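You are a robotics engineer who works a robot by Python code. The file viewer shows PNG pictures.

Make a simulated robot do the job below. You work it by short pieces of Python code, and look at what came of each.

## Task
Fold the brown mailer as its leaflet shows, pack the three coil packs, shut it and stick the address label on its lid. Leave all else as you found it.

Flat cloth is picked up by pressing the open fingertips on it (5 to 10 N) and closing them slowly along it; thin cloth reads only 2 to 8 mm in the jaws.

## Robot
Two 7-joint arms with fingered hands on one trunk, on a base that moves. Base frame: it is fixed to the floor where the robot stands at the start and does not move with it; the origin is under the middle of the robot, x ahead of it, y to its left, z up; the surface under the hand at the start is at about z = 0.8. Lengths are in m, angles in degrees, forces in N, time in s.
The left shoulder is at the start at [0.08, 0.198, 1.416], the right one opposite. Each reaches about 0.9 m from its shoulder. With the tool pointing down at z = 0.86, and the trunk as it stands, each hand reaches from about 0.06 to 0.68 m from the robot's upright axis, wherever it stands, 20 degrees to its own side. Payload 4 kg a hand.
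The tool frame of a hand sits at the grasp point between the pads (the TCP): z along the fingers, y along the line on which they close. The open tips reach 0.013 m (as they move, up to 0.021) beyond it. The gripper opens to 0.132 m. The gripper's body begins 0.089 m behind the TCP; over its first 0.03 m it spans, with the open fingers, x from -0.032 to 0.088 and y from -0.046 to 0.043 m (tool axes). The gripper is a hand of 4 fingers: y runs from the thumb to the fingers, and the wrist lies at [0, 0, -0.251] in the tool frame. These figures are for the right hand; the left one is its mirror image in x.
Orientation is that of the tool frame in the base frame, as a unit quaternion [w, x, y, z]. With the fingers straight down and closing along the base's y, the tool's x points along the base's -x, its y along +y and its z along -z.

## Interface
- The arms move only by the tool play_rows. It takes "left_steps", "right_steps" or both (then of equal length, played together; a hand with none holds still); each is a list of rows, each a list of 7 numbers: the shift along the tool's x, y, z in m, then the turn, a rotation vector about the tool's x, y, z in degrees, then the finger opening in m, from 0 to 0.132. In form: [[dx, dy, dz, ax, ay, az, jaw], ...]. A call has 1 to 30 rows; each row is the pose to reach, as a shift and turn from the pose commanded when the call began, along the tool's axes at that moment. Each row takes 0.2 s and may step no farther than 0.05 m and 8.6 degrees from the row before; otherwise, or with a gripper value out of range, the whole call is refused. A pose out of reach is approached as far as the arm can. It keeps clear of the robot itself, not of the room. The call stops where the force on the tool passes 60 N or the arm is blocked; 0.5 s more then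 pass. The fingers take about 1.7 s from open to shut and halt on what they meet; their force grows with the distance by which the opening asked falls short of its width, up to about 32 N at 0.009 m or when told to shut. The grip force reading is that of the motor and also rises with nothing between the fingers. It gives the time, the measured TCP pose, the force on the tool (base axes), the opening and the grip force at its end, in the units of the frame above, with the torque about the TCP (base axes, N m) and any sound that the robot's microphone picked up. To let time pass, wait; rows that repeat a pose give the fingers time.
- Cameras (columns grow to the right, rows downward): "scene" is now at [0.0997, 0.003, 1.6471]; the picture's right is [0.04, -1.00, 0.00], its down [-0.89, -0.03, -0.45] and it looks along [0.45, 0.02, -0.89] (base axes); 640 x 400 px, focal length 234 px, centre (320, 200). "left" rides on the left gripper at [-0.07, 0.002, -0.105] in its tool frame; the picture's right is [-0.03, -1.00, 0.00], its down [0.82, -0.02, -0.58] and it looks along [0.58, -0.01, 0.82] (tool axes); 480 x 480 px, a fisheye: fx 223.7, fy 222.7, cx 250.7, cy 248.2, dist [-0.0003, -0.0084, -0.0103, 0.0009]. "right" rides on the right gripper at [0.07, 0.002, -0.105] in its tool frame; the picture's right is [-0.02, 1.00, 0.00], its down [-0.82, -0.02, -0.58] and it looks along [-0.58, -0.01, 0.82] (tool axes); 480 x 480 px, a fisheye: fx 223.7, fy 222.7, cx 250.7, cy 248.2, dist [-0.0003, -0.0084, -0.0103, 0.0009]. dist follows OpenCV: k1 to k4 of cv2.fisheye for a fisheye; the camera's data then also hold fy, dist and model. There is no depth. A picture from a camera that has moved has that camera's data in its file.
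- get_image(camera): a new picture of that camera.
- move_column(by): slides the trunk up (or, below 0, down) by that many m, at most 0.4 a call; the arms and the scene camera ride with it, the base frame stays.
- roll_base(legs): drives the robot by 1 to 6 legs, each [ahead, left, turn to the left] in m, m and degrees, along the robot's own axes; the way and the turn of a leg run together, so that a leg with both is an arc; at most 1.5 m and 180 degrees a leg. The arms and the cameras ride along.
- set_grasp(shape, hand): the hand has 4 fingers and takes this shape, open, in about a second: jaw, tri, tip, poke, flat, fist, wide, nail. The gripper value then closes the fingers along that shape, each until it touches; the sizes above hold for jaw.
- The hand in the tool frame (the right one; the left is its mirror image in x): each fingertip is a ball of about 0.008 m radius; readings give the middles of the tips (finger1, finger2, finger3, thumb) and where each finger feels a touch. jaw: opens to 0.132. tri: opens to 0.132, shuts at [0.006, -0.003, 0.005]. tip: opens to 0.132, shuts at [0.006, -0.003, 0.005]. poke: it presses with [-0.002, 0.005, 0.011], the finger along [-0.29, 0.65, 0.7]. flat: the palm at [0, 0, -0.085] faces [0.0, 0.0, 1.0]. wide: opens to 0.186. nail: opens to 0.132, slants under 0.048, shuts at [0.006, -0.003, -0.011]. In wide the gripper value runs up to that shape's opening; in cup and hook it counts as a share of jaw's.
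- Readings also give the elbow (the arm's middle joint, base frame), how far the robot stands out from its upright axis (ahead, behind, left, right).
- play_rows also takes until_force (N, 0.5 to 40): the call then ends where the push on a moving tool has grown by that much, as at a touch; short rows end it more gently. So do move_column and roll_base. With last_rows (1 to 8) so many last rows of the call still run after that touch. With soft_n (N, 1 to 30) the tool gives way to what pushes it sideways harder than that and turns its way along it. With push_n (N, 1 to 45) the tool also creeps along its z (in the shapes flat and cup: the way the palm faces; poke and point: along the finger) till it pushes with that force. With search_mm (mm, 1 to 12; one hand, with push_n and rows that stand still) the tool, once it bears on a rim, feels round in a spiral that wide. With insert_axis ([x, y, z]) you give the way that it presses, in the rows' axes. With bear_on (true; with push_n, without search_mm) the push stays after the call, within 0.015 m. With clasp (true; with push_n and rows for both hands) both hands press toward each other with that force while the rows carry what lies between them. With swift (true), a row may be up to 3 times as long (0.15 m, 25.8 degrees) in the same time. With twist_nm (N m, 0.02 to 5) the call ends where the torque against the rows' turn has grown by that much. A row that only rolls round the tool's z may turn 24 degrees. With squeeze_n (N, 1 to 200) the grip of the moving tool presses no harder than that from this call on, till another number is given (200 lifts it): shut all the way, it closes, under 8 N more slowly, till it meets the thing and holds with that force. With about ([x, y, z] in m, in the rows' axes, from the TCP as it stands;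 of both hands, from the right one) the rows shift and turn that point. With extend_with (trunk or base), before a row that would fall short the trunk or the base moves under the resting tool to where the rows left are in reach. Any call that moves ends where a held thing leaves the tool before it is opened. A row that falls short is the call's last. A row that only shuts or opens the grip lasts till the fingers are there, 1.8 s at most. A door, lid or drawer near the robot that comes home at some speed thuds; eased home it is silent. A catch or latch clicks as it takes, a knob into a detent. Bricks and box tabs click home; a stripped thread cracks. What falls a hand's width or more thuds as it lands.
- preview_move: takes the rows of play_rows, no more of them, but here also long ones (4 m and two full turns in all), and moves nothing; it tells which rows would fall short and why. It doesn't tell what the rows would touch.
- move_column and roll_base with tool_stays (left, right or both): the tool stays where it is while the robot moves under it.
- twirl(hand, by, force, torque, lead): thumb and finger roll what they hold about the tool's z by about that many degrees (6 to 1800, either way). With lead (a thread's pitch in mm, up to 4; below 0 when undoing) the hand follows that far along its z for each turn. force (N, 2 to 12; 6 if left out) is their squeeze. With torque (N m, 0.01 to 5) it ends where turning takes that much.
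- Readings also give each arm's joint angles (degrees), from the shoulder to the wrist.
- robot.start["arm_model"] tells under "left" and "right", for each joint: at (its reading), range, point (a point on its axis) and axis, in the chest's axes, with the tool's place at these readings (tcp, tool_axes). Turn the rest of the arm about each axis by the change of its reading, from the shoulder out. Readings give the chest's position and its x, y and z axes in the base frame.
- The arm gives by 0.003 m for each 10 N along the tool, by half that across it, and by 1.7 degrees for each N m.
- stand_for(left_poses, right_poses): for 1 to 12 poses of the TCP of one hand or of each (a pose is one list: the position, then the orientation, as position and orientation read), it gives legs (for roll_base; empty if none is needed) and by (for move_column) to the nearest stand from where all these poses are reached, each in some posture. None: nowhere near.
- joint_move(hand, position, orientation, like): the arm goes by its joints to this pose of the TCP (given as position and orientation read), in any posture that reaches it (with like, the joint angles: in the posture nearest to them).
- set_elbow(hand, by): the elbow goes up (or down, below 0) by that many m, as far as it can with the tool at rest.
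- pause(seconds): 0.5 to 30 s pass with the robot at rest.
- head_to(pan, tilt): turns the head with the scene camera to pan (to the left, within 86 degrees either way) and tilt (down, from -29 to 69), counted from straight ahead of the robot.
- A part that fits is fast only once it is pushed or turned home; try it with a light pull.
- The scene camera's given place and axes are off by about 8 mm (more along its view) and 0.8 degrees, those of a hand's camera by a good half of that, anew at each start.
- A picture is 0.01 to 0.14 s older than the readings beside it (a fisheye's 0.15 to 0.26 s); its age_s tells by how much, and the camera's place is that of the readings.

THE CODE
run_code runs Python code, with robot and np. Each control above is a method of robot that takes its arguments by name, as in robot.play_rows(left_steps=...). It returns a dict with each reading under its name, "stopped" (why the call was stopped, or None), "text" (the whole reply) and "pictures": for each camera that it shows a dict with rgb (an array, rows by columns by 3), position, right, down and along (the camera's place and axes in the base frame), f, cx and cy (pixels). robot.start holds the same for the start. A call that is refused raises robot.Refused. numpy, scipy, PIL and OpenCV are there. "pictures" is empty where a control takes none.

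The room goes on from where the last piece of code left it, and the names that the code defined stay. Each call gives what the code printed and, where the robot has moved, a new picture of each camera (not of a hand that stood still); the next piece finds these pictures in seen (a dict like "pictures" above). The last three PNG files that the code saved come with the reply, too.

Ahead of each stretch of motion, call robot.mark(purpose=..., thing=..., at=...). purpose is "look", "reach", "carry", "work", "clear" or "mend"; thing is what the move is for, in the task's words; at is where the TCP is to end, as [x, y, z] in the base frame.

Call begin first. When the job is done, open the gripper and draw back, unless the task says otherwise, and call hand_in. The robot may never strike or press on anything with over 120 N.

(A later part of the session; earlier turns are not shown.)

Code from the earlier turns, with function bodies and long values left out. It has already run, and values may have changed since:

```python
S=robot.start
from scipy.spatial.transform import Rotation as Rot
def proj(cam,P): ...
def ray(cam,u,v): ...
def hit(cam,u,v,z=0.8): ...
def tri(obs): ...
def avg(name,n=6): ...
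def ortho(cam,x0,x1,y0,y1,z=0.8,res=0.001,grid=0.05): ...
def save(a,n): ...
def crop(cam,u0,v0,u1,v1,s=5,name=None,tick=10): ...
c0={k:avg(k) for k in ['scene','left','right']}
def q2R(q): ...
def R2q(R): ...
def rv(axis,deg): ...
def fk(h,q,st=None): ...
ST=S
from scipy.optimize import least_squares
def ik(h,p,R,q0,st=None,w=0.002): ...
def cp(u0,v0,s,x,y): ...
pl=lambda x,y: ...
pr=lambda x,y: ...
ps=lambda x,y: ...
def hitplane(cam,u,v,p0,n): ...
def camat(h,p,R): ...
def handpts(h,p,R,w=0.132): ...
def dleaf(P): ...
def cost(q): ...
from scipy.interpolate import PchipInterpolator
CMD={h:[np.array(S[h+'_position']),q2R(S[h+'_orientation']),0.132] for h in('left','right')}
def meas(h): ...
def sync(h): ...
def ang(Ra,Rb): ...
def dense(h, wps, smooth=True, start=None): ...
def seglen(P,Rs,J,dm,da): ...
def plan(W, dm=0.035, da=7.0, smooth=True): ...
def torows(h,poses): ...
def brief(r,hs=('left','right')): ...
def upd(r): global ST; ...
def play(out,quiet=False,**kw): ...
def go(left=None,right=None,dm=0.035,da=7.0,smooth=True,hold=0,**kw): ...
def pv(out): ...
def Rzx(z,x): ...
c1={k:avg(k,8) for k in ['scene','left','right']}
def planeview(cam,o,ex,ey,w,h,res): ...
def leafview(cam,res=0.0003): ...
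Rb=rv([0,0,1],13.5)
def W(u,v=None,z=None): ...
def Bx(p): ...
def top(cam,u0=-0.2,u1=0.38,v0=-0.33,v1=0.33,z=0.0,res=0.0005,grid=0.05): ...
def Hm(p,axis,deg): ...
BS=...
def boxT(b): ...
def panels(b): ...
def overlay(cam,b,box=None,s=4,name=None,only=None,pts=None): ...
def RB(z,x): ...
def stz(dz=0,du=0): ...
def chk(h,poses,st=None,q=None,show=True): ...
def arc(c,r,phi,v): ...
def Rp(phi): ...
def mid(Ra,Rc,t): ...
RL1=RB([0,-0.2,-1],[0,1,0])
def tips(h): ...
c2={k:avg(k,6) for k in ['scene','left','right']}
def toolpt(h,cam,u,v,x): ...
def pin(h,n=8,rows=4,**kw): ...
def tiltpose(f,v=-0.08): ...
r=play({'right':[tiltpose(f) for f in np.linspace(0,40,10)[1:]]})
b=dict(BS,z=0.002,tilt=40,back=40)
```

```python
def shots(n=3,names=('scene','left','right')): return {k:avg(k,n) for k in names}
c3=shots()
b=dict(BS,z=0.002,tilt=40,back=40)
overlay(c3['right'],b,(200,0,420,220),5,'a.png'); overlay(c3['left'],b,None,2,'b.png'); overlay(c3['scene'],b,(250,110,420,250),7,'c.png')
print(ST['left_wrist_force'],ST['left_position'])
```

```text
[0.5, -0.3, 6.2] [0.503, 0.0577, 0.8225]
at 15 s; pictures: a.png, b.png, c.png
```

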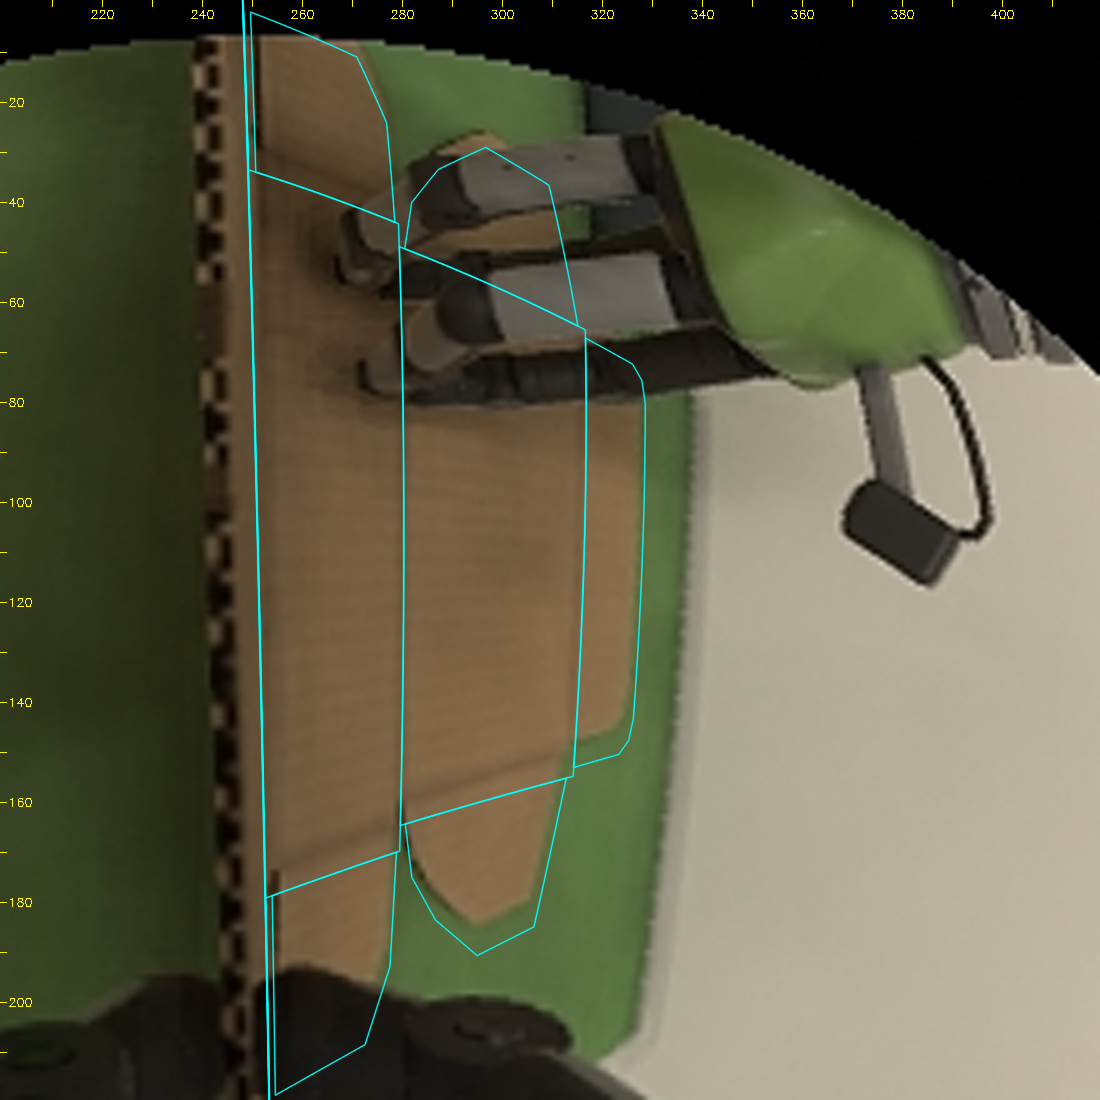

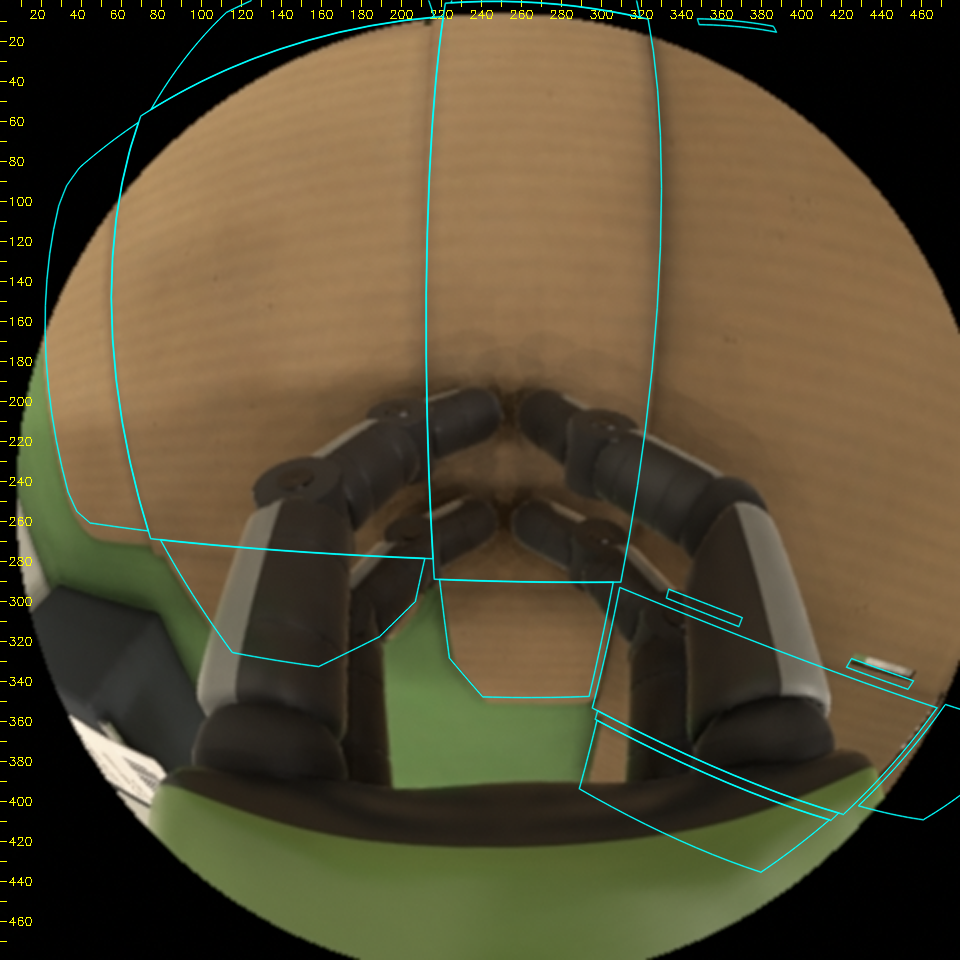

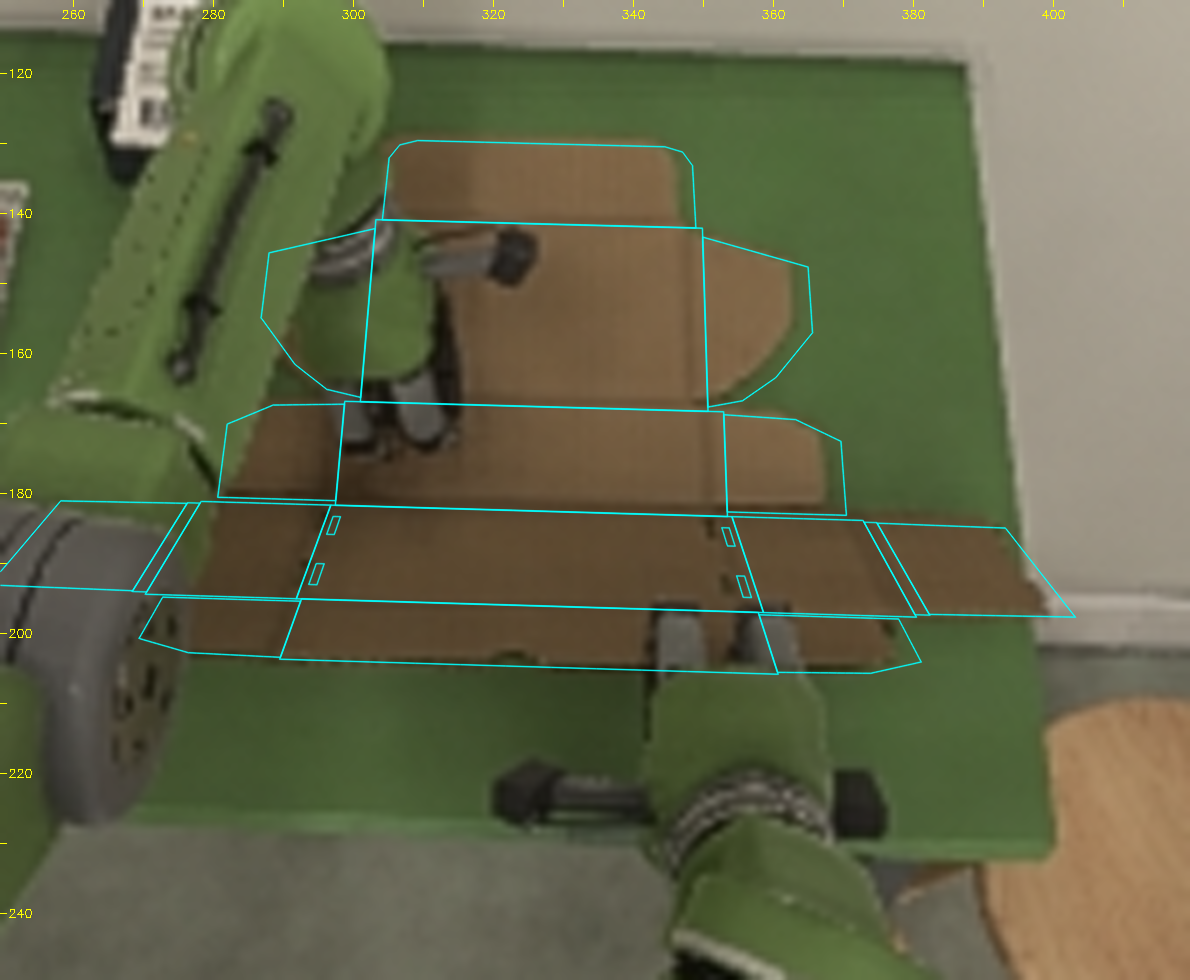

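```python
r=play({'right':[tiltpose(f) for f in np.linspace(40,78,9)[1:]]})
c4=shots()
b=dict(BS,z=0.002,tilt=78,back=78)
overlay(c4['right'],b,(180,0,420,240),4,'a.png'); overlay(c4['left'],b,None,2,'b.png')
print(ST['left_wrist_force'],ST['left_position'])
```

```text
t 16.8 stopped: None
  right p [ 0.4524 -0.1034  1.0038] err [ 1.7 -2.   0.6] 0.5 F [-1.8, 2.6, 1.4] T [-0.01, 0.02, 0.14] w 0.0 g 8.1 q [ -16.   -3.   54.   75.   60. -151.   77.]
  * left_still pressing with 8
  * left_touch [None, [0.0237, 0.0078, 0.0139], [0.0226, -0.0089, 0.0142], None]
  * right_touch [[0.018, 0.0017, 0.0048], [-0.0192, 0.0021, 0.0052], [-0.0185, -0.0012, 0.0037], [0.0189, -0.0006, 0.0058]]
  * right joints allow a turn about the tool's z of [110.0, -260.0]
[2.0, -1.2, 7.2] [0.5052, 0.0585, 0.8213]
at 17 s; pictures: scene, right, a.png, b.png
```

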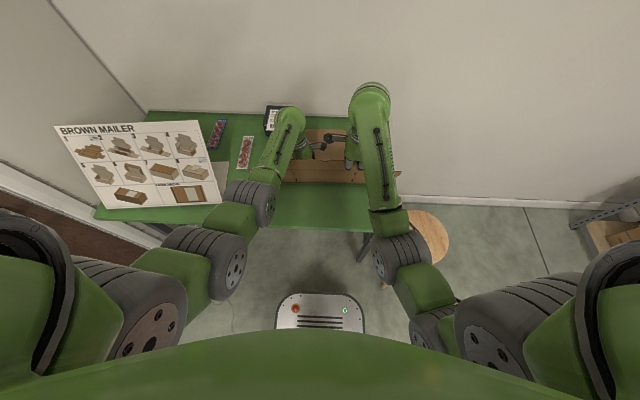

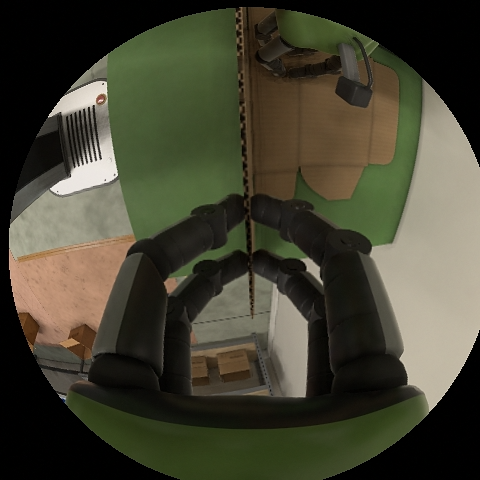

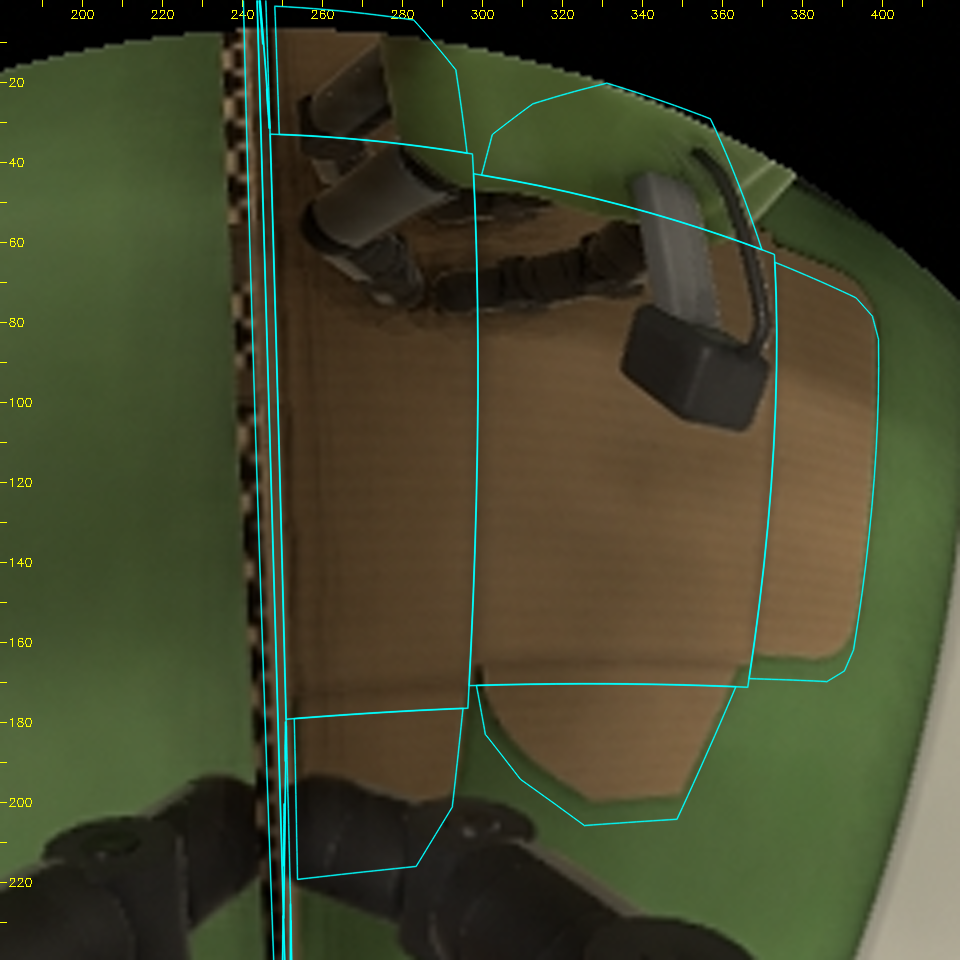

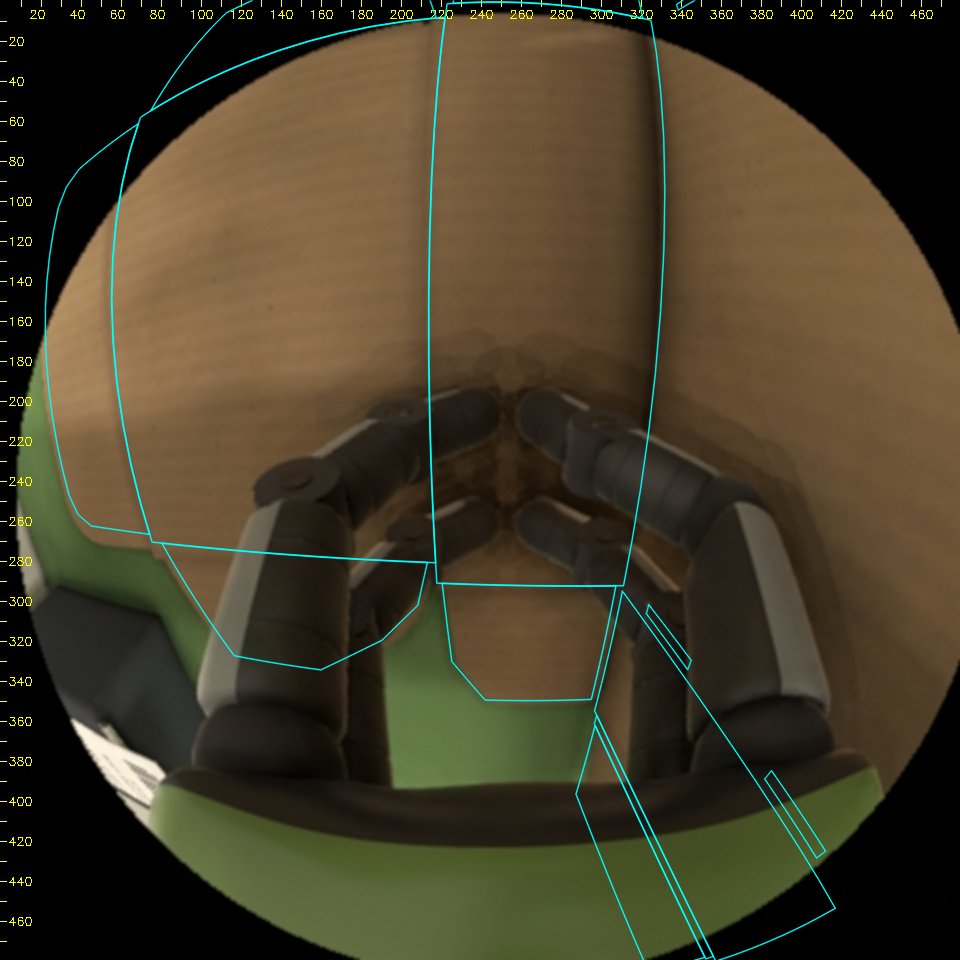

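```python
RL2=RB([0,-0.36,-1],[1,0,0])
fs=np.linspace(78,0,15)[1:]
pl0=Bx(CMD['left'][0])
kf=[78,66,50,25,0]
Lp=np.array([pl0,pl0+[0,0,.002],[0.105,0.068,0.06],[0.06,0.07,0.08],[0.005,0.06,0.04]])
Lt=[0,0,0.1,0.55,1]
fp=PchipInterpolator(-np.array(kf),Lp)
o={'right':[tiltpose(f) for f in fs],'left':[(W(fp(-f)),mid(CMD['left'][1],RL2,np.interp(-f,-np.array(kf),[0,0,.2,.6,1])),0.004) for f in fs]}
print([round(ang(o['left'][i][1],o['left'][i+1][1]),1) for i in range(len(fs)-1)])
fs=np.linspace(78,0,17)[1:]
o={'right':[tiltpose(f) for f in fs],'left':[(W(fp(-f)),mid(CMD['left'][1],RL2,np.interp(-f,-np.array(kf),[0,0,.22,.61,1])),0.004) for f in fs]}
print([round(ang(o['left'][i][1],o['left'][i+1][1]),1) for i in range(len(fs)-1)])
robot.mark(purpose="work",thing="brown mailer",at=tiltpose(0)[0].tolist())
r=play(o)
c5=shots()
b=dict(BS,z=0.002,back=55)
overlay(c5['right'],b,None,2,'a.png'); overlay(c5['left'],b,None,2,'b.png'); overlay(c5['scene'],b,(250,90,420,250),6,'c.png')
```

```text
[np.float64(0.0), np.float64(5.3), np.float64(6.3), np.float64(6.3), np.float64(8.0), np.float64(8.1), np.float64(8.1), np.float64(8.1), np.float64(8.1), np.float64(8.1), np.float64(8.1), np.float64(8.1), np.float64(8.1)]
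[np.float64(0.0), np.float64(3.3), np.float64(6.1), np.float64(6.1), np.float64(6.3), np.float64(6.9), np.float64(6.9), np.float64(6.9), np.float64(6.9), np.float64(6.9), np.float64(6.9), np.float64(6.9), np.float64(6.9), np.float64(6.9), np.float64(6.9)]
t 21.1 stopped: None
  right p [ 0.2914 -0.1411  0.8023] err [ 0.3 -1.3  0.6] 0.3 F [-0.1, 0.0, 1.5] T [-0.01, -0.1, -0.02] w 0.0 g 8.0 q [-73. -22.  -6.  85. -69. -86. 149.]
  left p [0.3961 0.0274 0.8368] err [-0.4 -2.1 -3.2] 0.6 F [0.1, 0.2, -0.1] T [0.02, -0.03, -0.02] w 0.0042 g 0.0 q [  -7.    3.   26.   71.   61. -121.  -38.]
  * right_touch [[0.0184, 0.0029, 0.0065], [-0.0183, 0.0018, 0.0049], [-0.0183, -0.0015, 0.0032], [0.0184, -0.0009, 0.0041]]
  * left joints allow a turn about the tool's z of [130.0, -220.0]
  * right joints allow a turn about the tool's z of [20.0, -320.0]
at 21 s; pictures: scene, right, left, a.png, b.png, c.png
```

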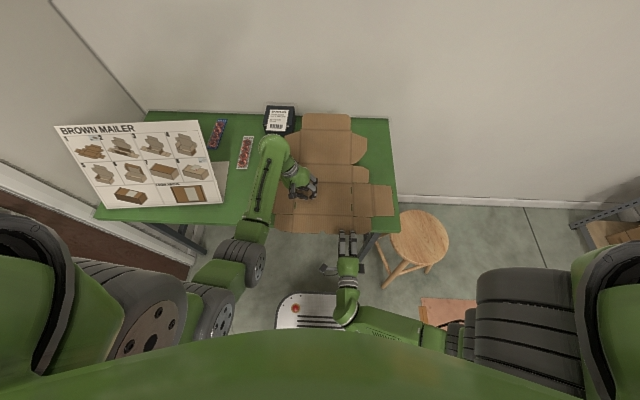

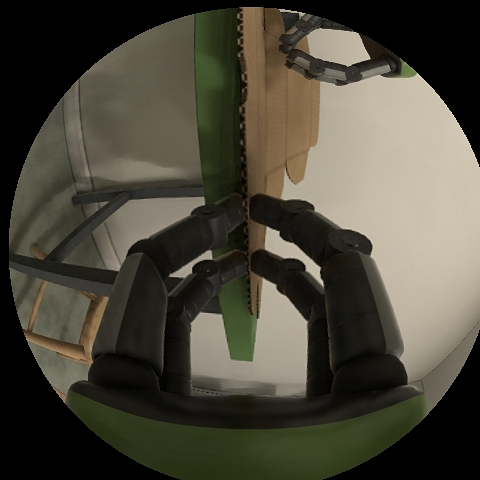

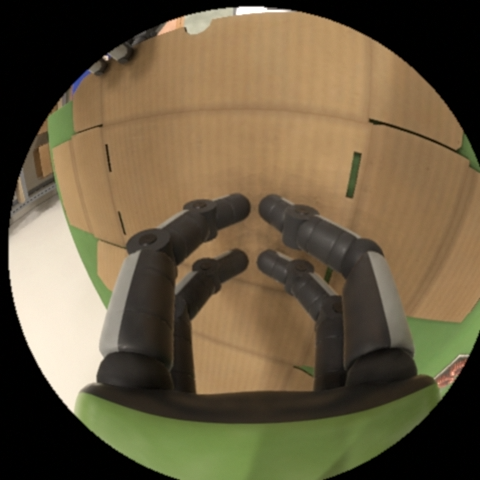

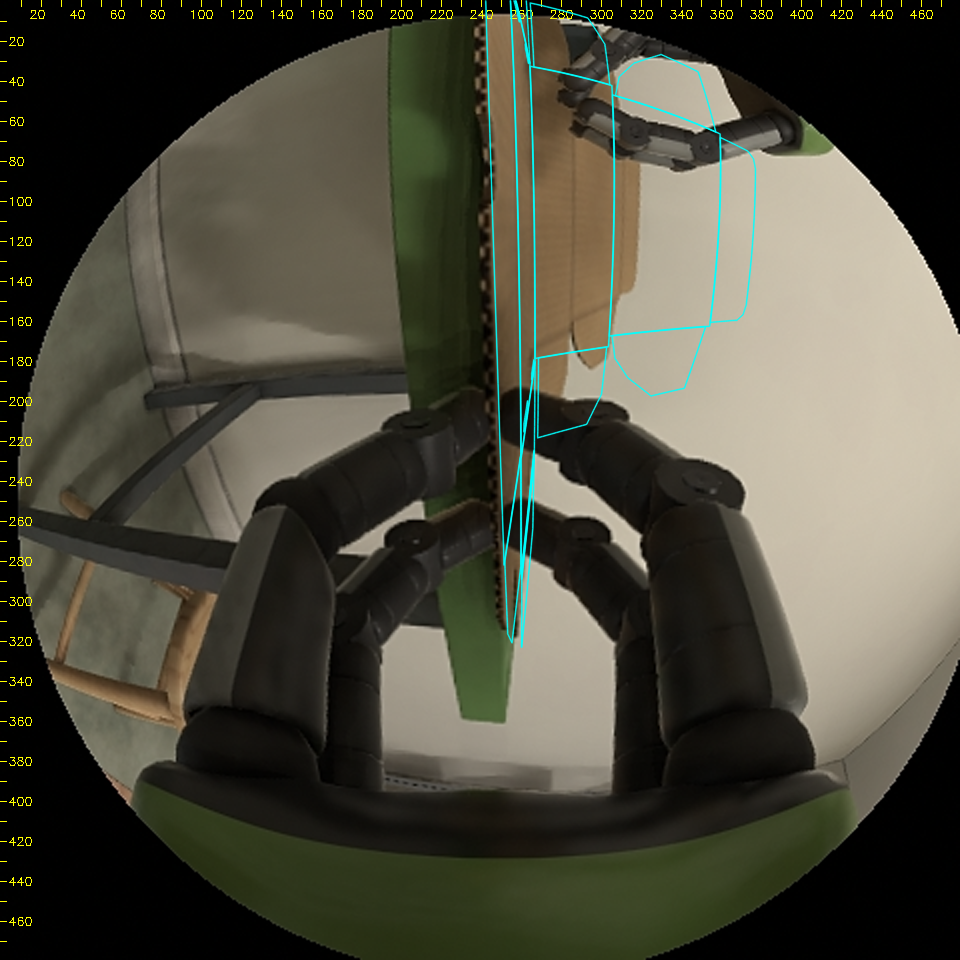

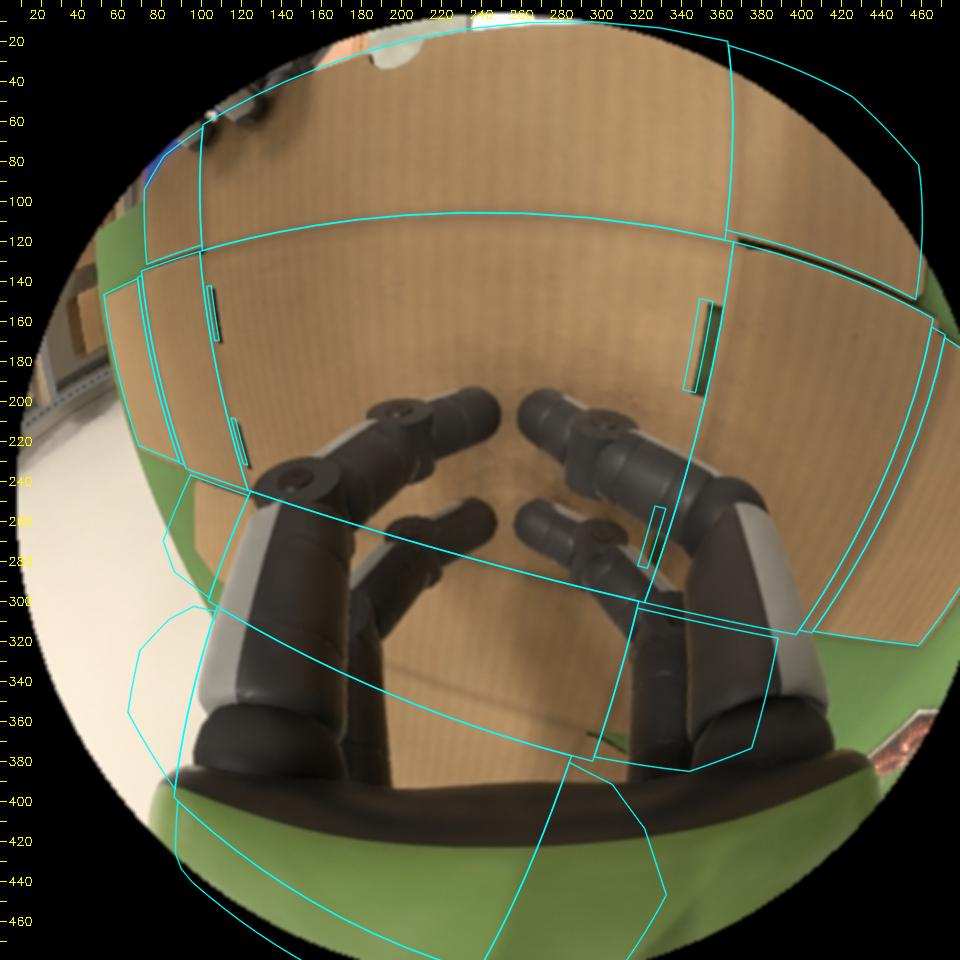

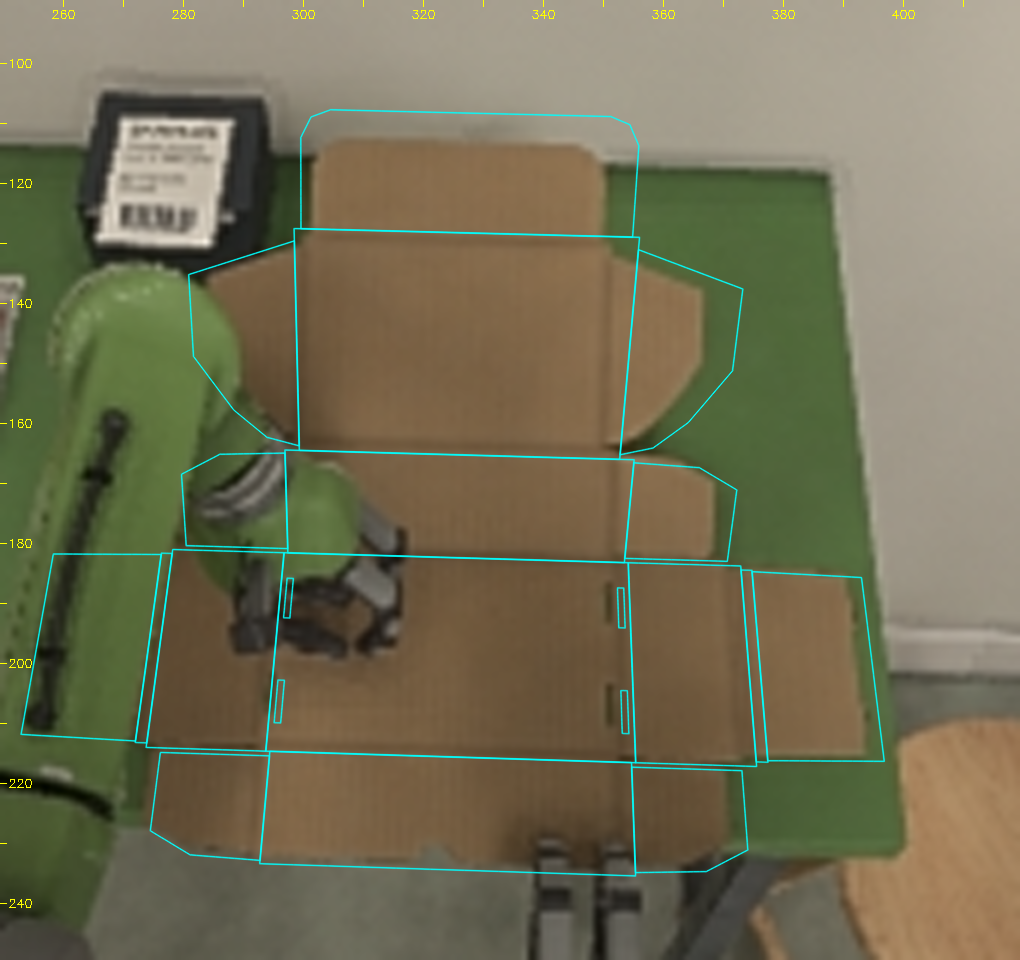

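```python
CAL={k:np.zeros(6) for k in('scene','left','right')}
def corr(cam,e):
    c=dict(cam); M=np.stack([cam['right'],cam['down'],cam['along']],1)
    M2=M@Rot.from_rotvec(np.radians(e[3:])).as_matrix()
    c['position']=cam['position']+M@e[:3]*0.001; c['right'],c['down'],c['along']=M2.T; return c
def greenmap(cam):
    a=cam['rgb'].astype(np.float32); return (a[...,0]-a[...,1])/(a[...,0]+a[...,1]+10)
def samples(b,only=None,n=7):
    out=[]
    for nme,P in panels(b).items():
        if nme.startswith('slot') or (only and nme not in only): continue
        c=P.mean(0)
        for i in range(len(P)):
            p,q=P[i],P[(i+1)%len(P)]; l=np.linalg.norm(q-p); m=max(1,int(l/0.012))
            for t in (np.arange(m)+.5)/m: out.append((nme,i,t))
    return out
def spts(b,sm):
    Pn=panels(b); P=[];T=[];C=[]
    for nme,i,t in sm:
        Q=Pn[nme]; p,q=Q[i],Q[(i+1)%len(Q)]; P.append(p+(q-p)*t); T.append((q-p)/np.linalg.norm(q-p)); C.append(Q.mean(0))
    return np.array(P),np.array(T),np.array(C)
from scipy.ndimage import map_coordinates
def findedges(cam,b,only=None,rad=8):
    sm=samples(b,only); P,T,C=spts(b,sm); uv=proj(cam,P); t=proj(cam,P+T*.001)-uv; t/=np.linalg.norm(t,axis=1)[:,None]+1e-9
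    n=np.c_[t[:,1],-t[:,0]]; inn=proj(cam,P+(C-P)*.05)-uv; n*=-np.sign((n*inn).sum(1))[:,None]
    g=greenmap(cam); lum=cam['rgb'].astype(float).mean(2); s=np.arange(-rad-3,rad+3.01,.25); out=[]
    for k in range(len(sm)):
        if uv[k,0]<0: continue
        xy=uv[k]+s[:,None]*n[k]; pr=map_coordinates(g,[xy[:,1],xy[:,0]],order=1); lu=map_coordinates(lum,[xy[:,1],xy[:,0]],order=1)
        idx=[i for i in range(12,len(s)-12) if pr[i]>=-0.01>pr[i+1] and pr[i-12:i-5].min()>0.06 and pr[i+6:i+12].max()<-0.06 and lu[i-12:i+12].min()>45]
        if len(idx)==1:
            i=idx[0]; ss=s[i]+.25*(pr[i]+.01)/(pr[i]-pr[i+1]); out.append((sm[k],uv[k]+ss*n[k],n[k]))
    return out
lidp=['back','lid','tuck','ebL','ebR','dL','dR']
data=[(k,c[k],None) for c in(c0,c1) for k in c]+[('left',c2['left'],None),('scene',c2['scene'],None),('right',c3['right'],lidp),('right',c4['right'],lidp),('left',c3['left'],lidp)]
def unpack(x):
    cal={k:x[i*6:i*6+6] for i,k in enumerate(CAL)}; b=dict(BS,u=x[18]*.001,v=x[19]*.001,yaw=x[20],z=0.002+x[21]*.001); return cal,b,x[22:].reshape(-1,6)
x=np.zeros(22+6*len(data))
sig=np.r_[[8,8,10,.8,.8,.8],[4,4,5,.6,.6,.6]*2,[10,10,2,1.5],[1.2,1.2,1.2,.15,.15,.15]*len(data)]
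for it in range(3):
    cal,b,pe=unpack(x)
    E=[findedges(corr(c,cal[k]+pe[i]),b,o,8 if it==0 else 4) for i,(k,c,o) in enumerate(data)]
    def f(x):
        cal,b,pe=unpack(x); r=[x/sig]
        for i,(k,c,o) in enumerate(data):
            if not E[i]: continue
            P=spts(b,[e[0] for e in E[i]])[0]; d=((proj(corr(c,cal[k]+pe[i]),P)-np.array([e[1] for e in E[i]]))*np.array([e[2] for e in E[i]])).sum(1)
            r.append(d/np.sqrt(1+np.abs(d)/1.0)/1.2)
        return np.concatenate(r)
    s=least_squares(f,x,max_nfev=8); x=s.x
    print([len(e) for e in E],np.sqrt((s.fun[len(x):]**2).mean()))
cal,b,pe=unpack(x); print(cal,{k:b[k] for k in('u','v','yaw','z')}); print(pe.round(1))
```

```text
[109, 41, 95, 78, 31, 85, 34, 76, 41, 35, 24] 0.4993394286079307
[93, 45, 95, 74, 33, 86, 38, 72, 43, 32, 26] 0.3249723806268337
[99, 44, 96, 75, 32, 87, 39, 73, 44, 33, 27] 0.32562356794579134
{'scene': array([ 0.5971, -4.9041, -1.1238, -0.3056,  0.194 , -0.3516]), 'left': array([-3.5682, -0.5221,  0.689 ,  0.059 ,  0.2092,  0.3948]), 'right': array([ 0.5313,  2.9983,  2.9201, -0.1285,  0.5431, -0.2945])} {'u': np.float64(0.0027899564040823363), 'v': np.float64(0.003854776961040735), 'yaw': np.float64(0.3837858250062569), 'z': np.float64(0.002129383235592592)}
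[[-0.  -0.2  0.1  0.   0.   0. ]
 [ 0.2 -0.1 -0.4  0.1 -0.   0. ]
 [ 0.5 -0.5  0.7  0.   0.  -0.1]
 [-0.   0.1  0.  -0.   0.   0. ]
 [-0.4 -0.2  0.6 -0.  -0.  -0. ]
 [-0.3  0.2 -0.6  0.   0.  -0. ]
 [-0.2  0.5  0.1 -0.   0.  -0. ]
 [ 0.   0.  -0.2 -0.  -0.  -0. ]
 [-0.   0.1 -0.  -0.  -0.   0. ]
 [-0.1  0.5  0.1 -0.  -0.   0. ]
 [ 0.1 -0.2 -0.3  0.   0.   0.1]]
at 21 s; pictures: none, as the robot has not moved
```

```python
CAL=cal
BS.update(u=b['u'],v=b['v'],yaw=b['yaw'],z=0.002)
def shots(n=3,names=('scene','left','right')): return {k:corr(avg(k,n),CAL[k]) for k in names}
c5={k:corr(c5[k],CAL[k]) for k in c5}
def fitbox(cams,b,keys,only=None,rad=(8,4,3),sg=None):
    b=dict(b); sc_={k:(0.001 if k in('u','v','z') else 1) for k in keys}; b0=dict(b)
    for rd in rad:
        E=[findedges(c,b,only,rd) for c in cams]
        def f(x):
            bb=dict(b0,**{k:b0[k]+x[i]*sc_[k] for i,k in enumerate(keys)}); r=[x/20]
            for c,e in zip(cams,E):
                if e:
                    d=((proj(c,spts(bb,[a[0] for a in e])[0])-np.array([a[1] for a in e]))*np.array([a[2] for a in e])).sum(1); r.append(d/np.sqrt(1+np.abs(d)))
            return np.concatenate(r)
        s=least_squares(f,np.zeros(len(keys))); b=dict(b0,**{k:b0[k]+s.x[i]*sc_[k] for i,k in enumerate(keys)})
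    print([len(e) for e in E],round(np.sqrt((s.fun[len(keys):]**2).mean()),2),{k:round(float(b[k]),4) for k in keys}); return b
def fitpts(obs,b,keys):
    # obs: (cam,panel,corner index,u,v)
    sc_={k:(0.001 if k in('u','v','z') else 1) for k in keys}
    def mk(x): return dict(b,**{k:b[k]+x[i]*sc_[k] for i,k in enumerate(keys)})
    def f(x):
        P=panels(mk(x)); return np.r_[x/50,np.concatenate([proj(c,P[n][i])-[u,v] for c,n,i,u,v in obs])]
    s=least_squares(f,np.zeros(len(keys))); bb=mk(s.x); print(s.fun[len(keys):].round(1),{k:round(float(bb[k]),4) for k in keys}); return bb
b=fitbox(list(c5.values()),dict(BS,back=27,lid=-4),['u','v','yaw','back','lid'])
overlay(c5['right'],b,(200,0,400,240),4,'a.png'); overlay(c5['left'],b,None,2,'b.png',pts=tips('left')); overlay(c5['scene'],b,(250,90,420,250),6,'c.png')
```

```text
[86, 34, 0] 0.58 {'u': 0.0023, 'v': 0.0019, 'yaw': -0.1303, 'back': 26.4873, 'lid': 0.6097}
at 21 s; pictures: a.png, b.png, c.png
```

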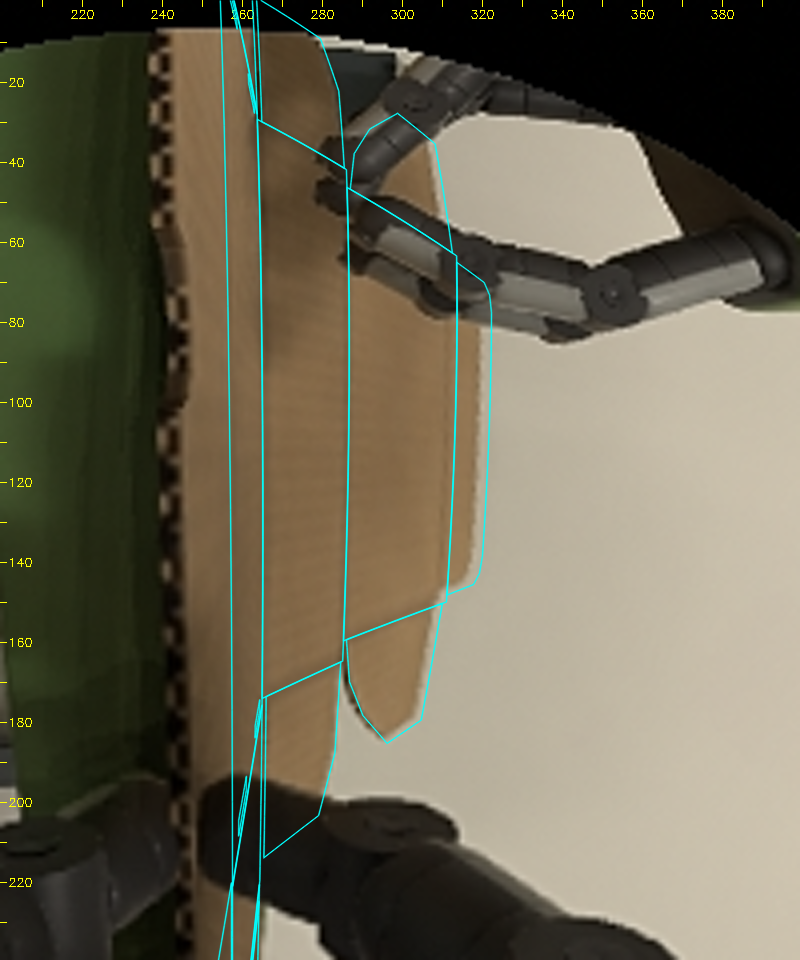

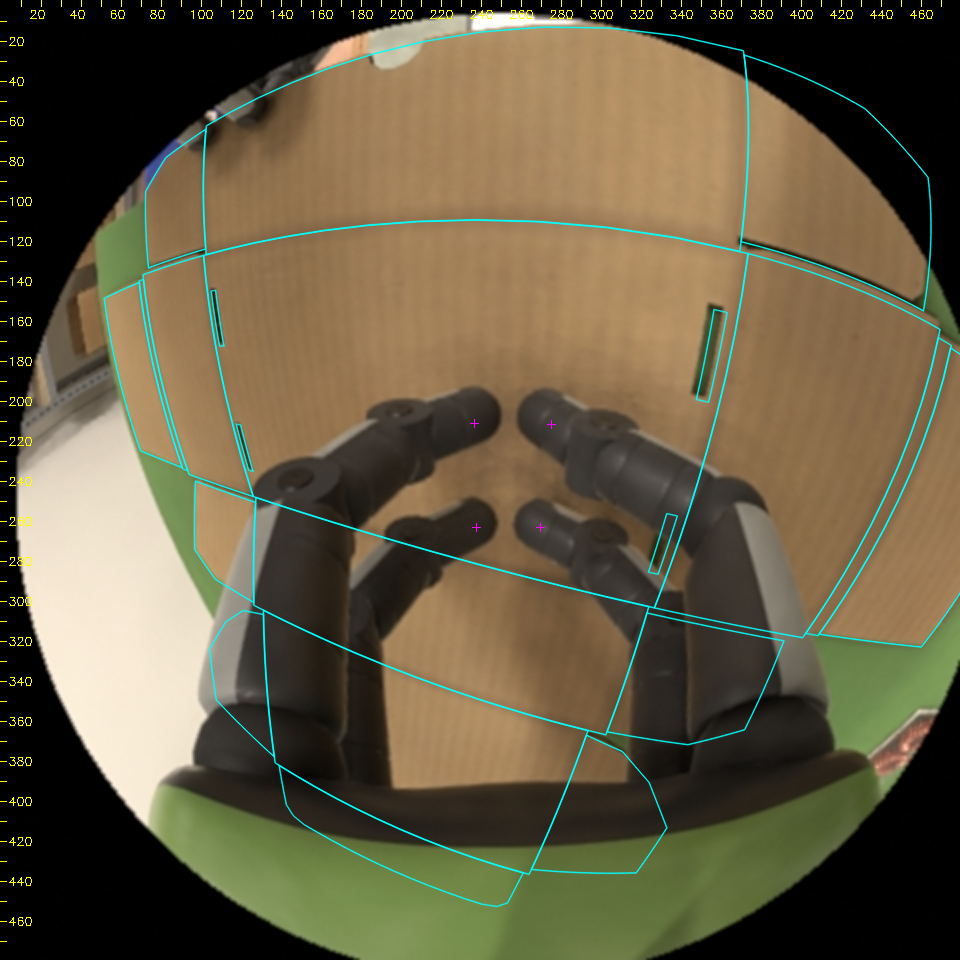

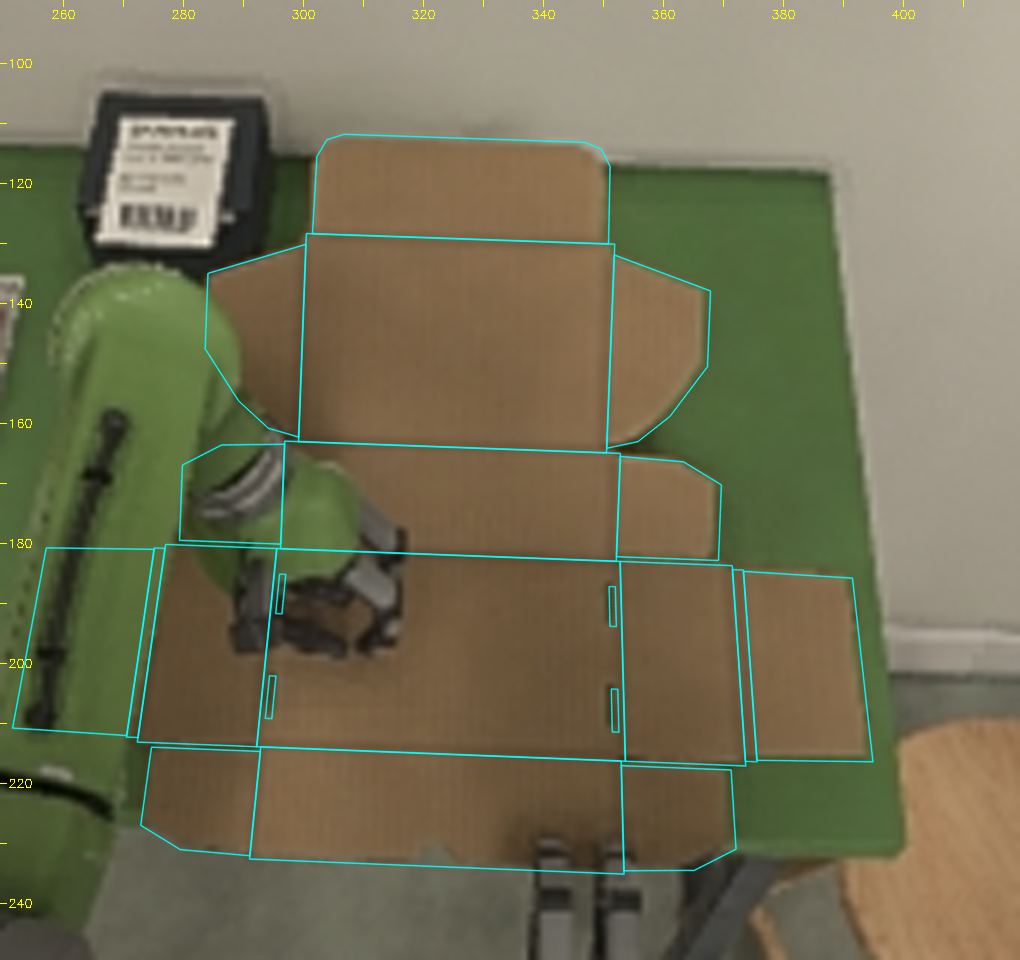

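```python
BS.update(u=0.002,v=0.002,yaw=0.0,back=26.5)
sync('left')
robot.mark(purpose="work",thing="brown mailer",at=W(0.033,0.06,0.02).tolist())
r=go(left=[(W(0.033,0.06,0.021),RL2,0.004)],dm=0.02)
r=pin('left',8,rows=3)
def frontpose(f,pitch,jaw,v=-0.08,r=0.064):
    # outer (lower) fingertips follow the wall's outer face
    a=np.radians(f); d=np.array([-np.cos(a),0,np.sin(a)]); n=np.array([-np.sin(a),0,-np.cos(a)])
    R=Rp(pitch); c=W(np.array([-0.068,v,0.0017])+d*r+n*0.008)
    s=1 if (R[:,1]@(Rb@n))>0 else -1
    return (c-R@np.array([0,s*(0.008+jaw/2),0.005]),R,jaw)
print(Bx(frontpose(0,6,0)[0]))
ps_=[frontpose(f,f+6*max(0,1-f/20),0.0) for f in np.linspace(0,72,11)[1:]]
ps_+=[frontpose(f,p,j,r=rr) for f,p,j,rr in[(79,77,.004,.063),(87,81,.010,.062),(95,84,.016,.061),(103,85,.022,.060),(111,85,.028,.059),(118,85,.034,.058),(125,85,.04,.058),(125,85,.04,.058),(125,85,.04,.058),(110,85,.05,.058),(92,85,.06,.058),(75,85,.07,.058),(60,85,.075,.06)]]
robot.mark(purpose="work",thing="brown mailer",at=ps_[-5][0].tolist())
r=play({'right':ps_})
c6=shots()
b=dict(BS,front=80)
overlay(c6['right'],b,None,2,'a.png'); overlay(c6['left'],b,None,2,'b.png'); overlay(c6['scene'],b,(250,90,420,250),6,'c.png')
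```

```text
t 22.0 stopped: None
  left p [0.4221 0.0377 0.8216] err [-1.6  1.7  0.6] 0.4 F [-0.2, 0.8, -0.8] T [0.03, 0.0, 0.01] w 0.0042 g 0.1 q [  -6.   10.   21.   65.   58. -115.  -44.]
  * right_touch [[0.0186, 0.0024, 0.0062], [-0.0183, 0.002, 0.0057], [-0.0183, -0.0014, 0.0041], [0.0179, -0.0012, 0.0053]]
  * left joints allow a turn about the tool's z of [130.0, -220.0]
t 23.1 stopped: None
  left p [0.4235 0.0355 0.818 ] err [0. 0. 0.] 0.0 F [-2.8, 2.2, 8.2] T [0.07, 0.1, -0.01] w 0.0033 g 0.0 q [  -7.   11.   20.   64.   58. -114.  -44.]
  * left_mean force [-1.45, 1.63, 5.28]
  * left_still pressing with 8
  * left_touch [None, None, [0.0179, -0.0069, 0.0144], [-0.0176, -0.0092, 0.0146]]
  * right_mean force [0.78, -0.55, 0.69]
  * right_touch [[0.0177, 0.002, 0.006], [-0.0171, 0.0018, 0.0052], [-0.0171, -0.0007, 0.0036], [0.0184, -0.001, 0.005]]
  * left joints allow a turn about the tool's z of [130.0, -230.0]
[-0.1361 -0.08    0.0022]
t 28.2 stopped: None
  right p [ 0.3661 -0.1229  0.8576] err [ 0.2 -1.1 -1. ] 0.1 F [-0.6, -0.5, -0.5] T [-0.01, 0.02, 0.01] w 0.0744 g 0.1 q [ -19.  -11.   31.   90.   47. -133.   67.]
  * left_still pressing with 8
  * left_touch [None, None, None, [-0.02, -0.0106, 0.0146]]
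  * right joints allow a turn about the tool's z of [110.0, -240.0]
at 28 s; pictures: scene, right, left, a.png, b.png, c.png
```

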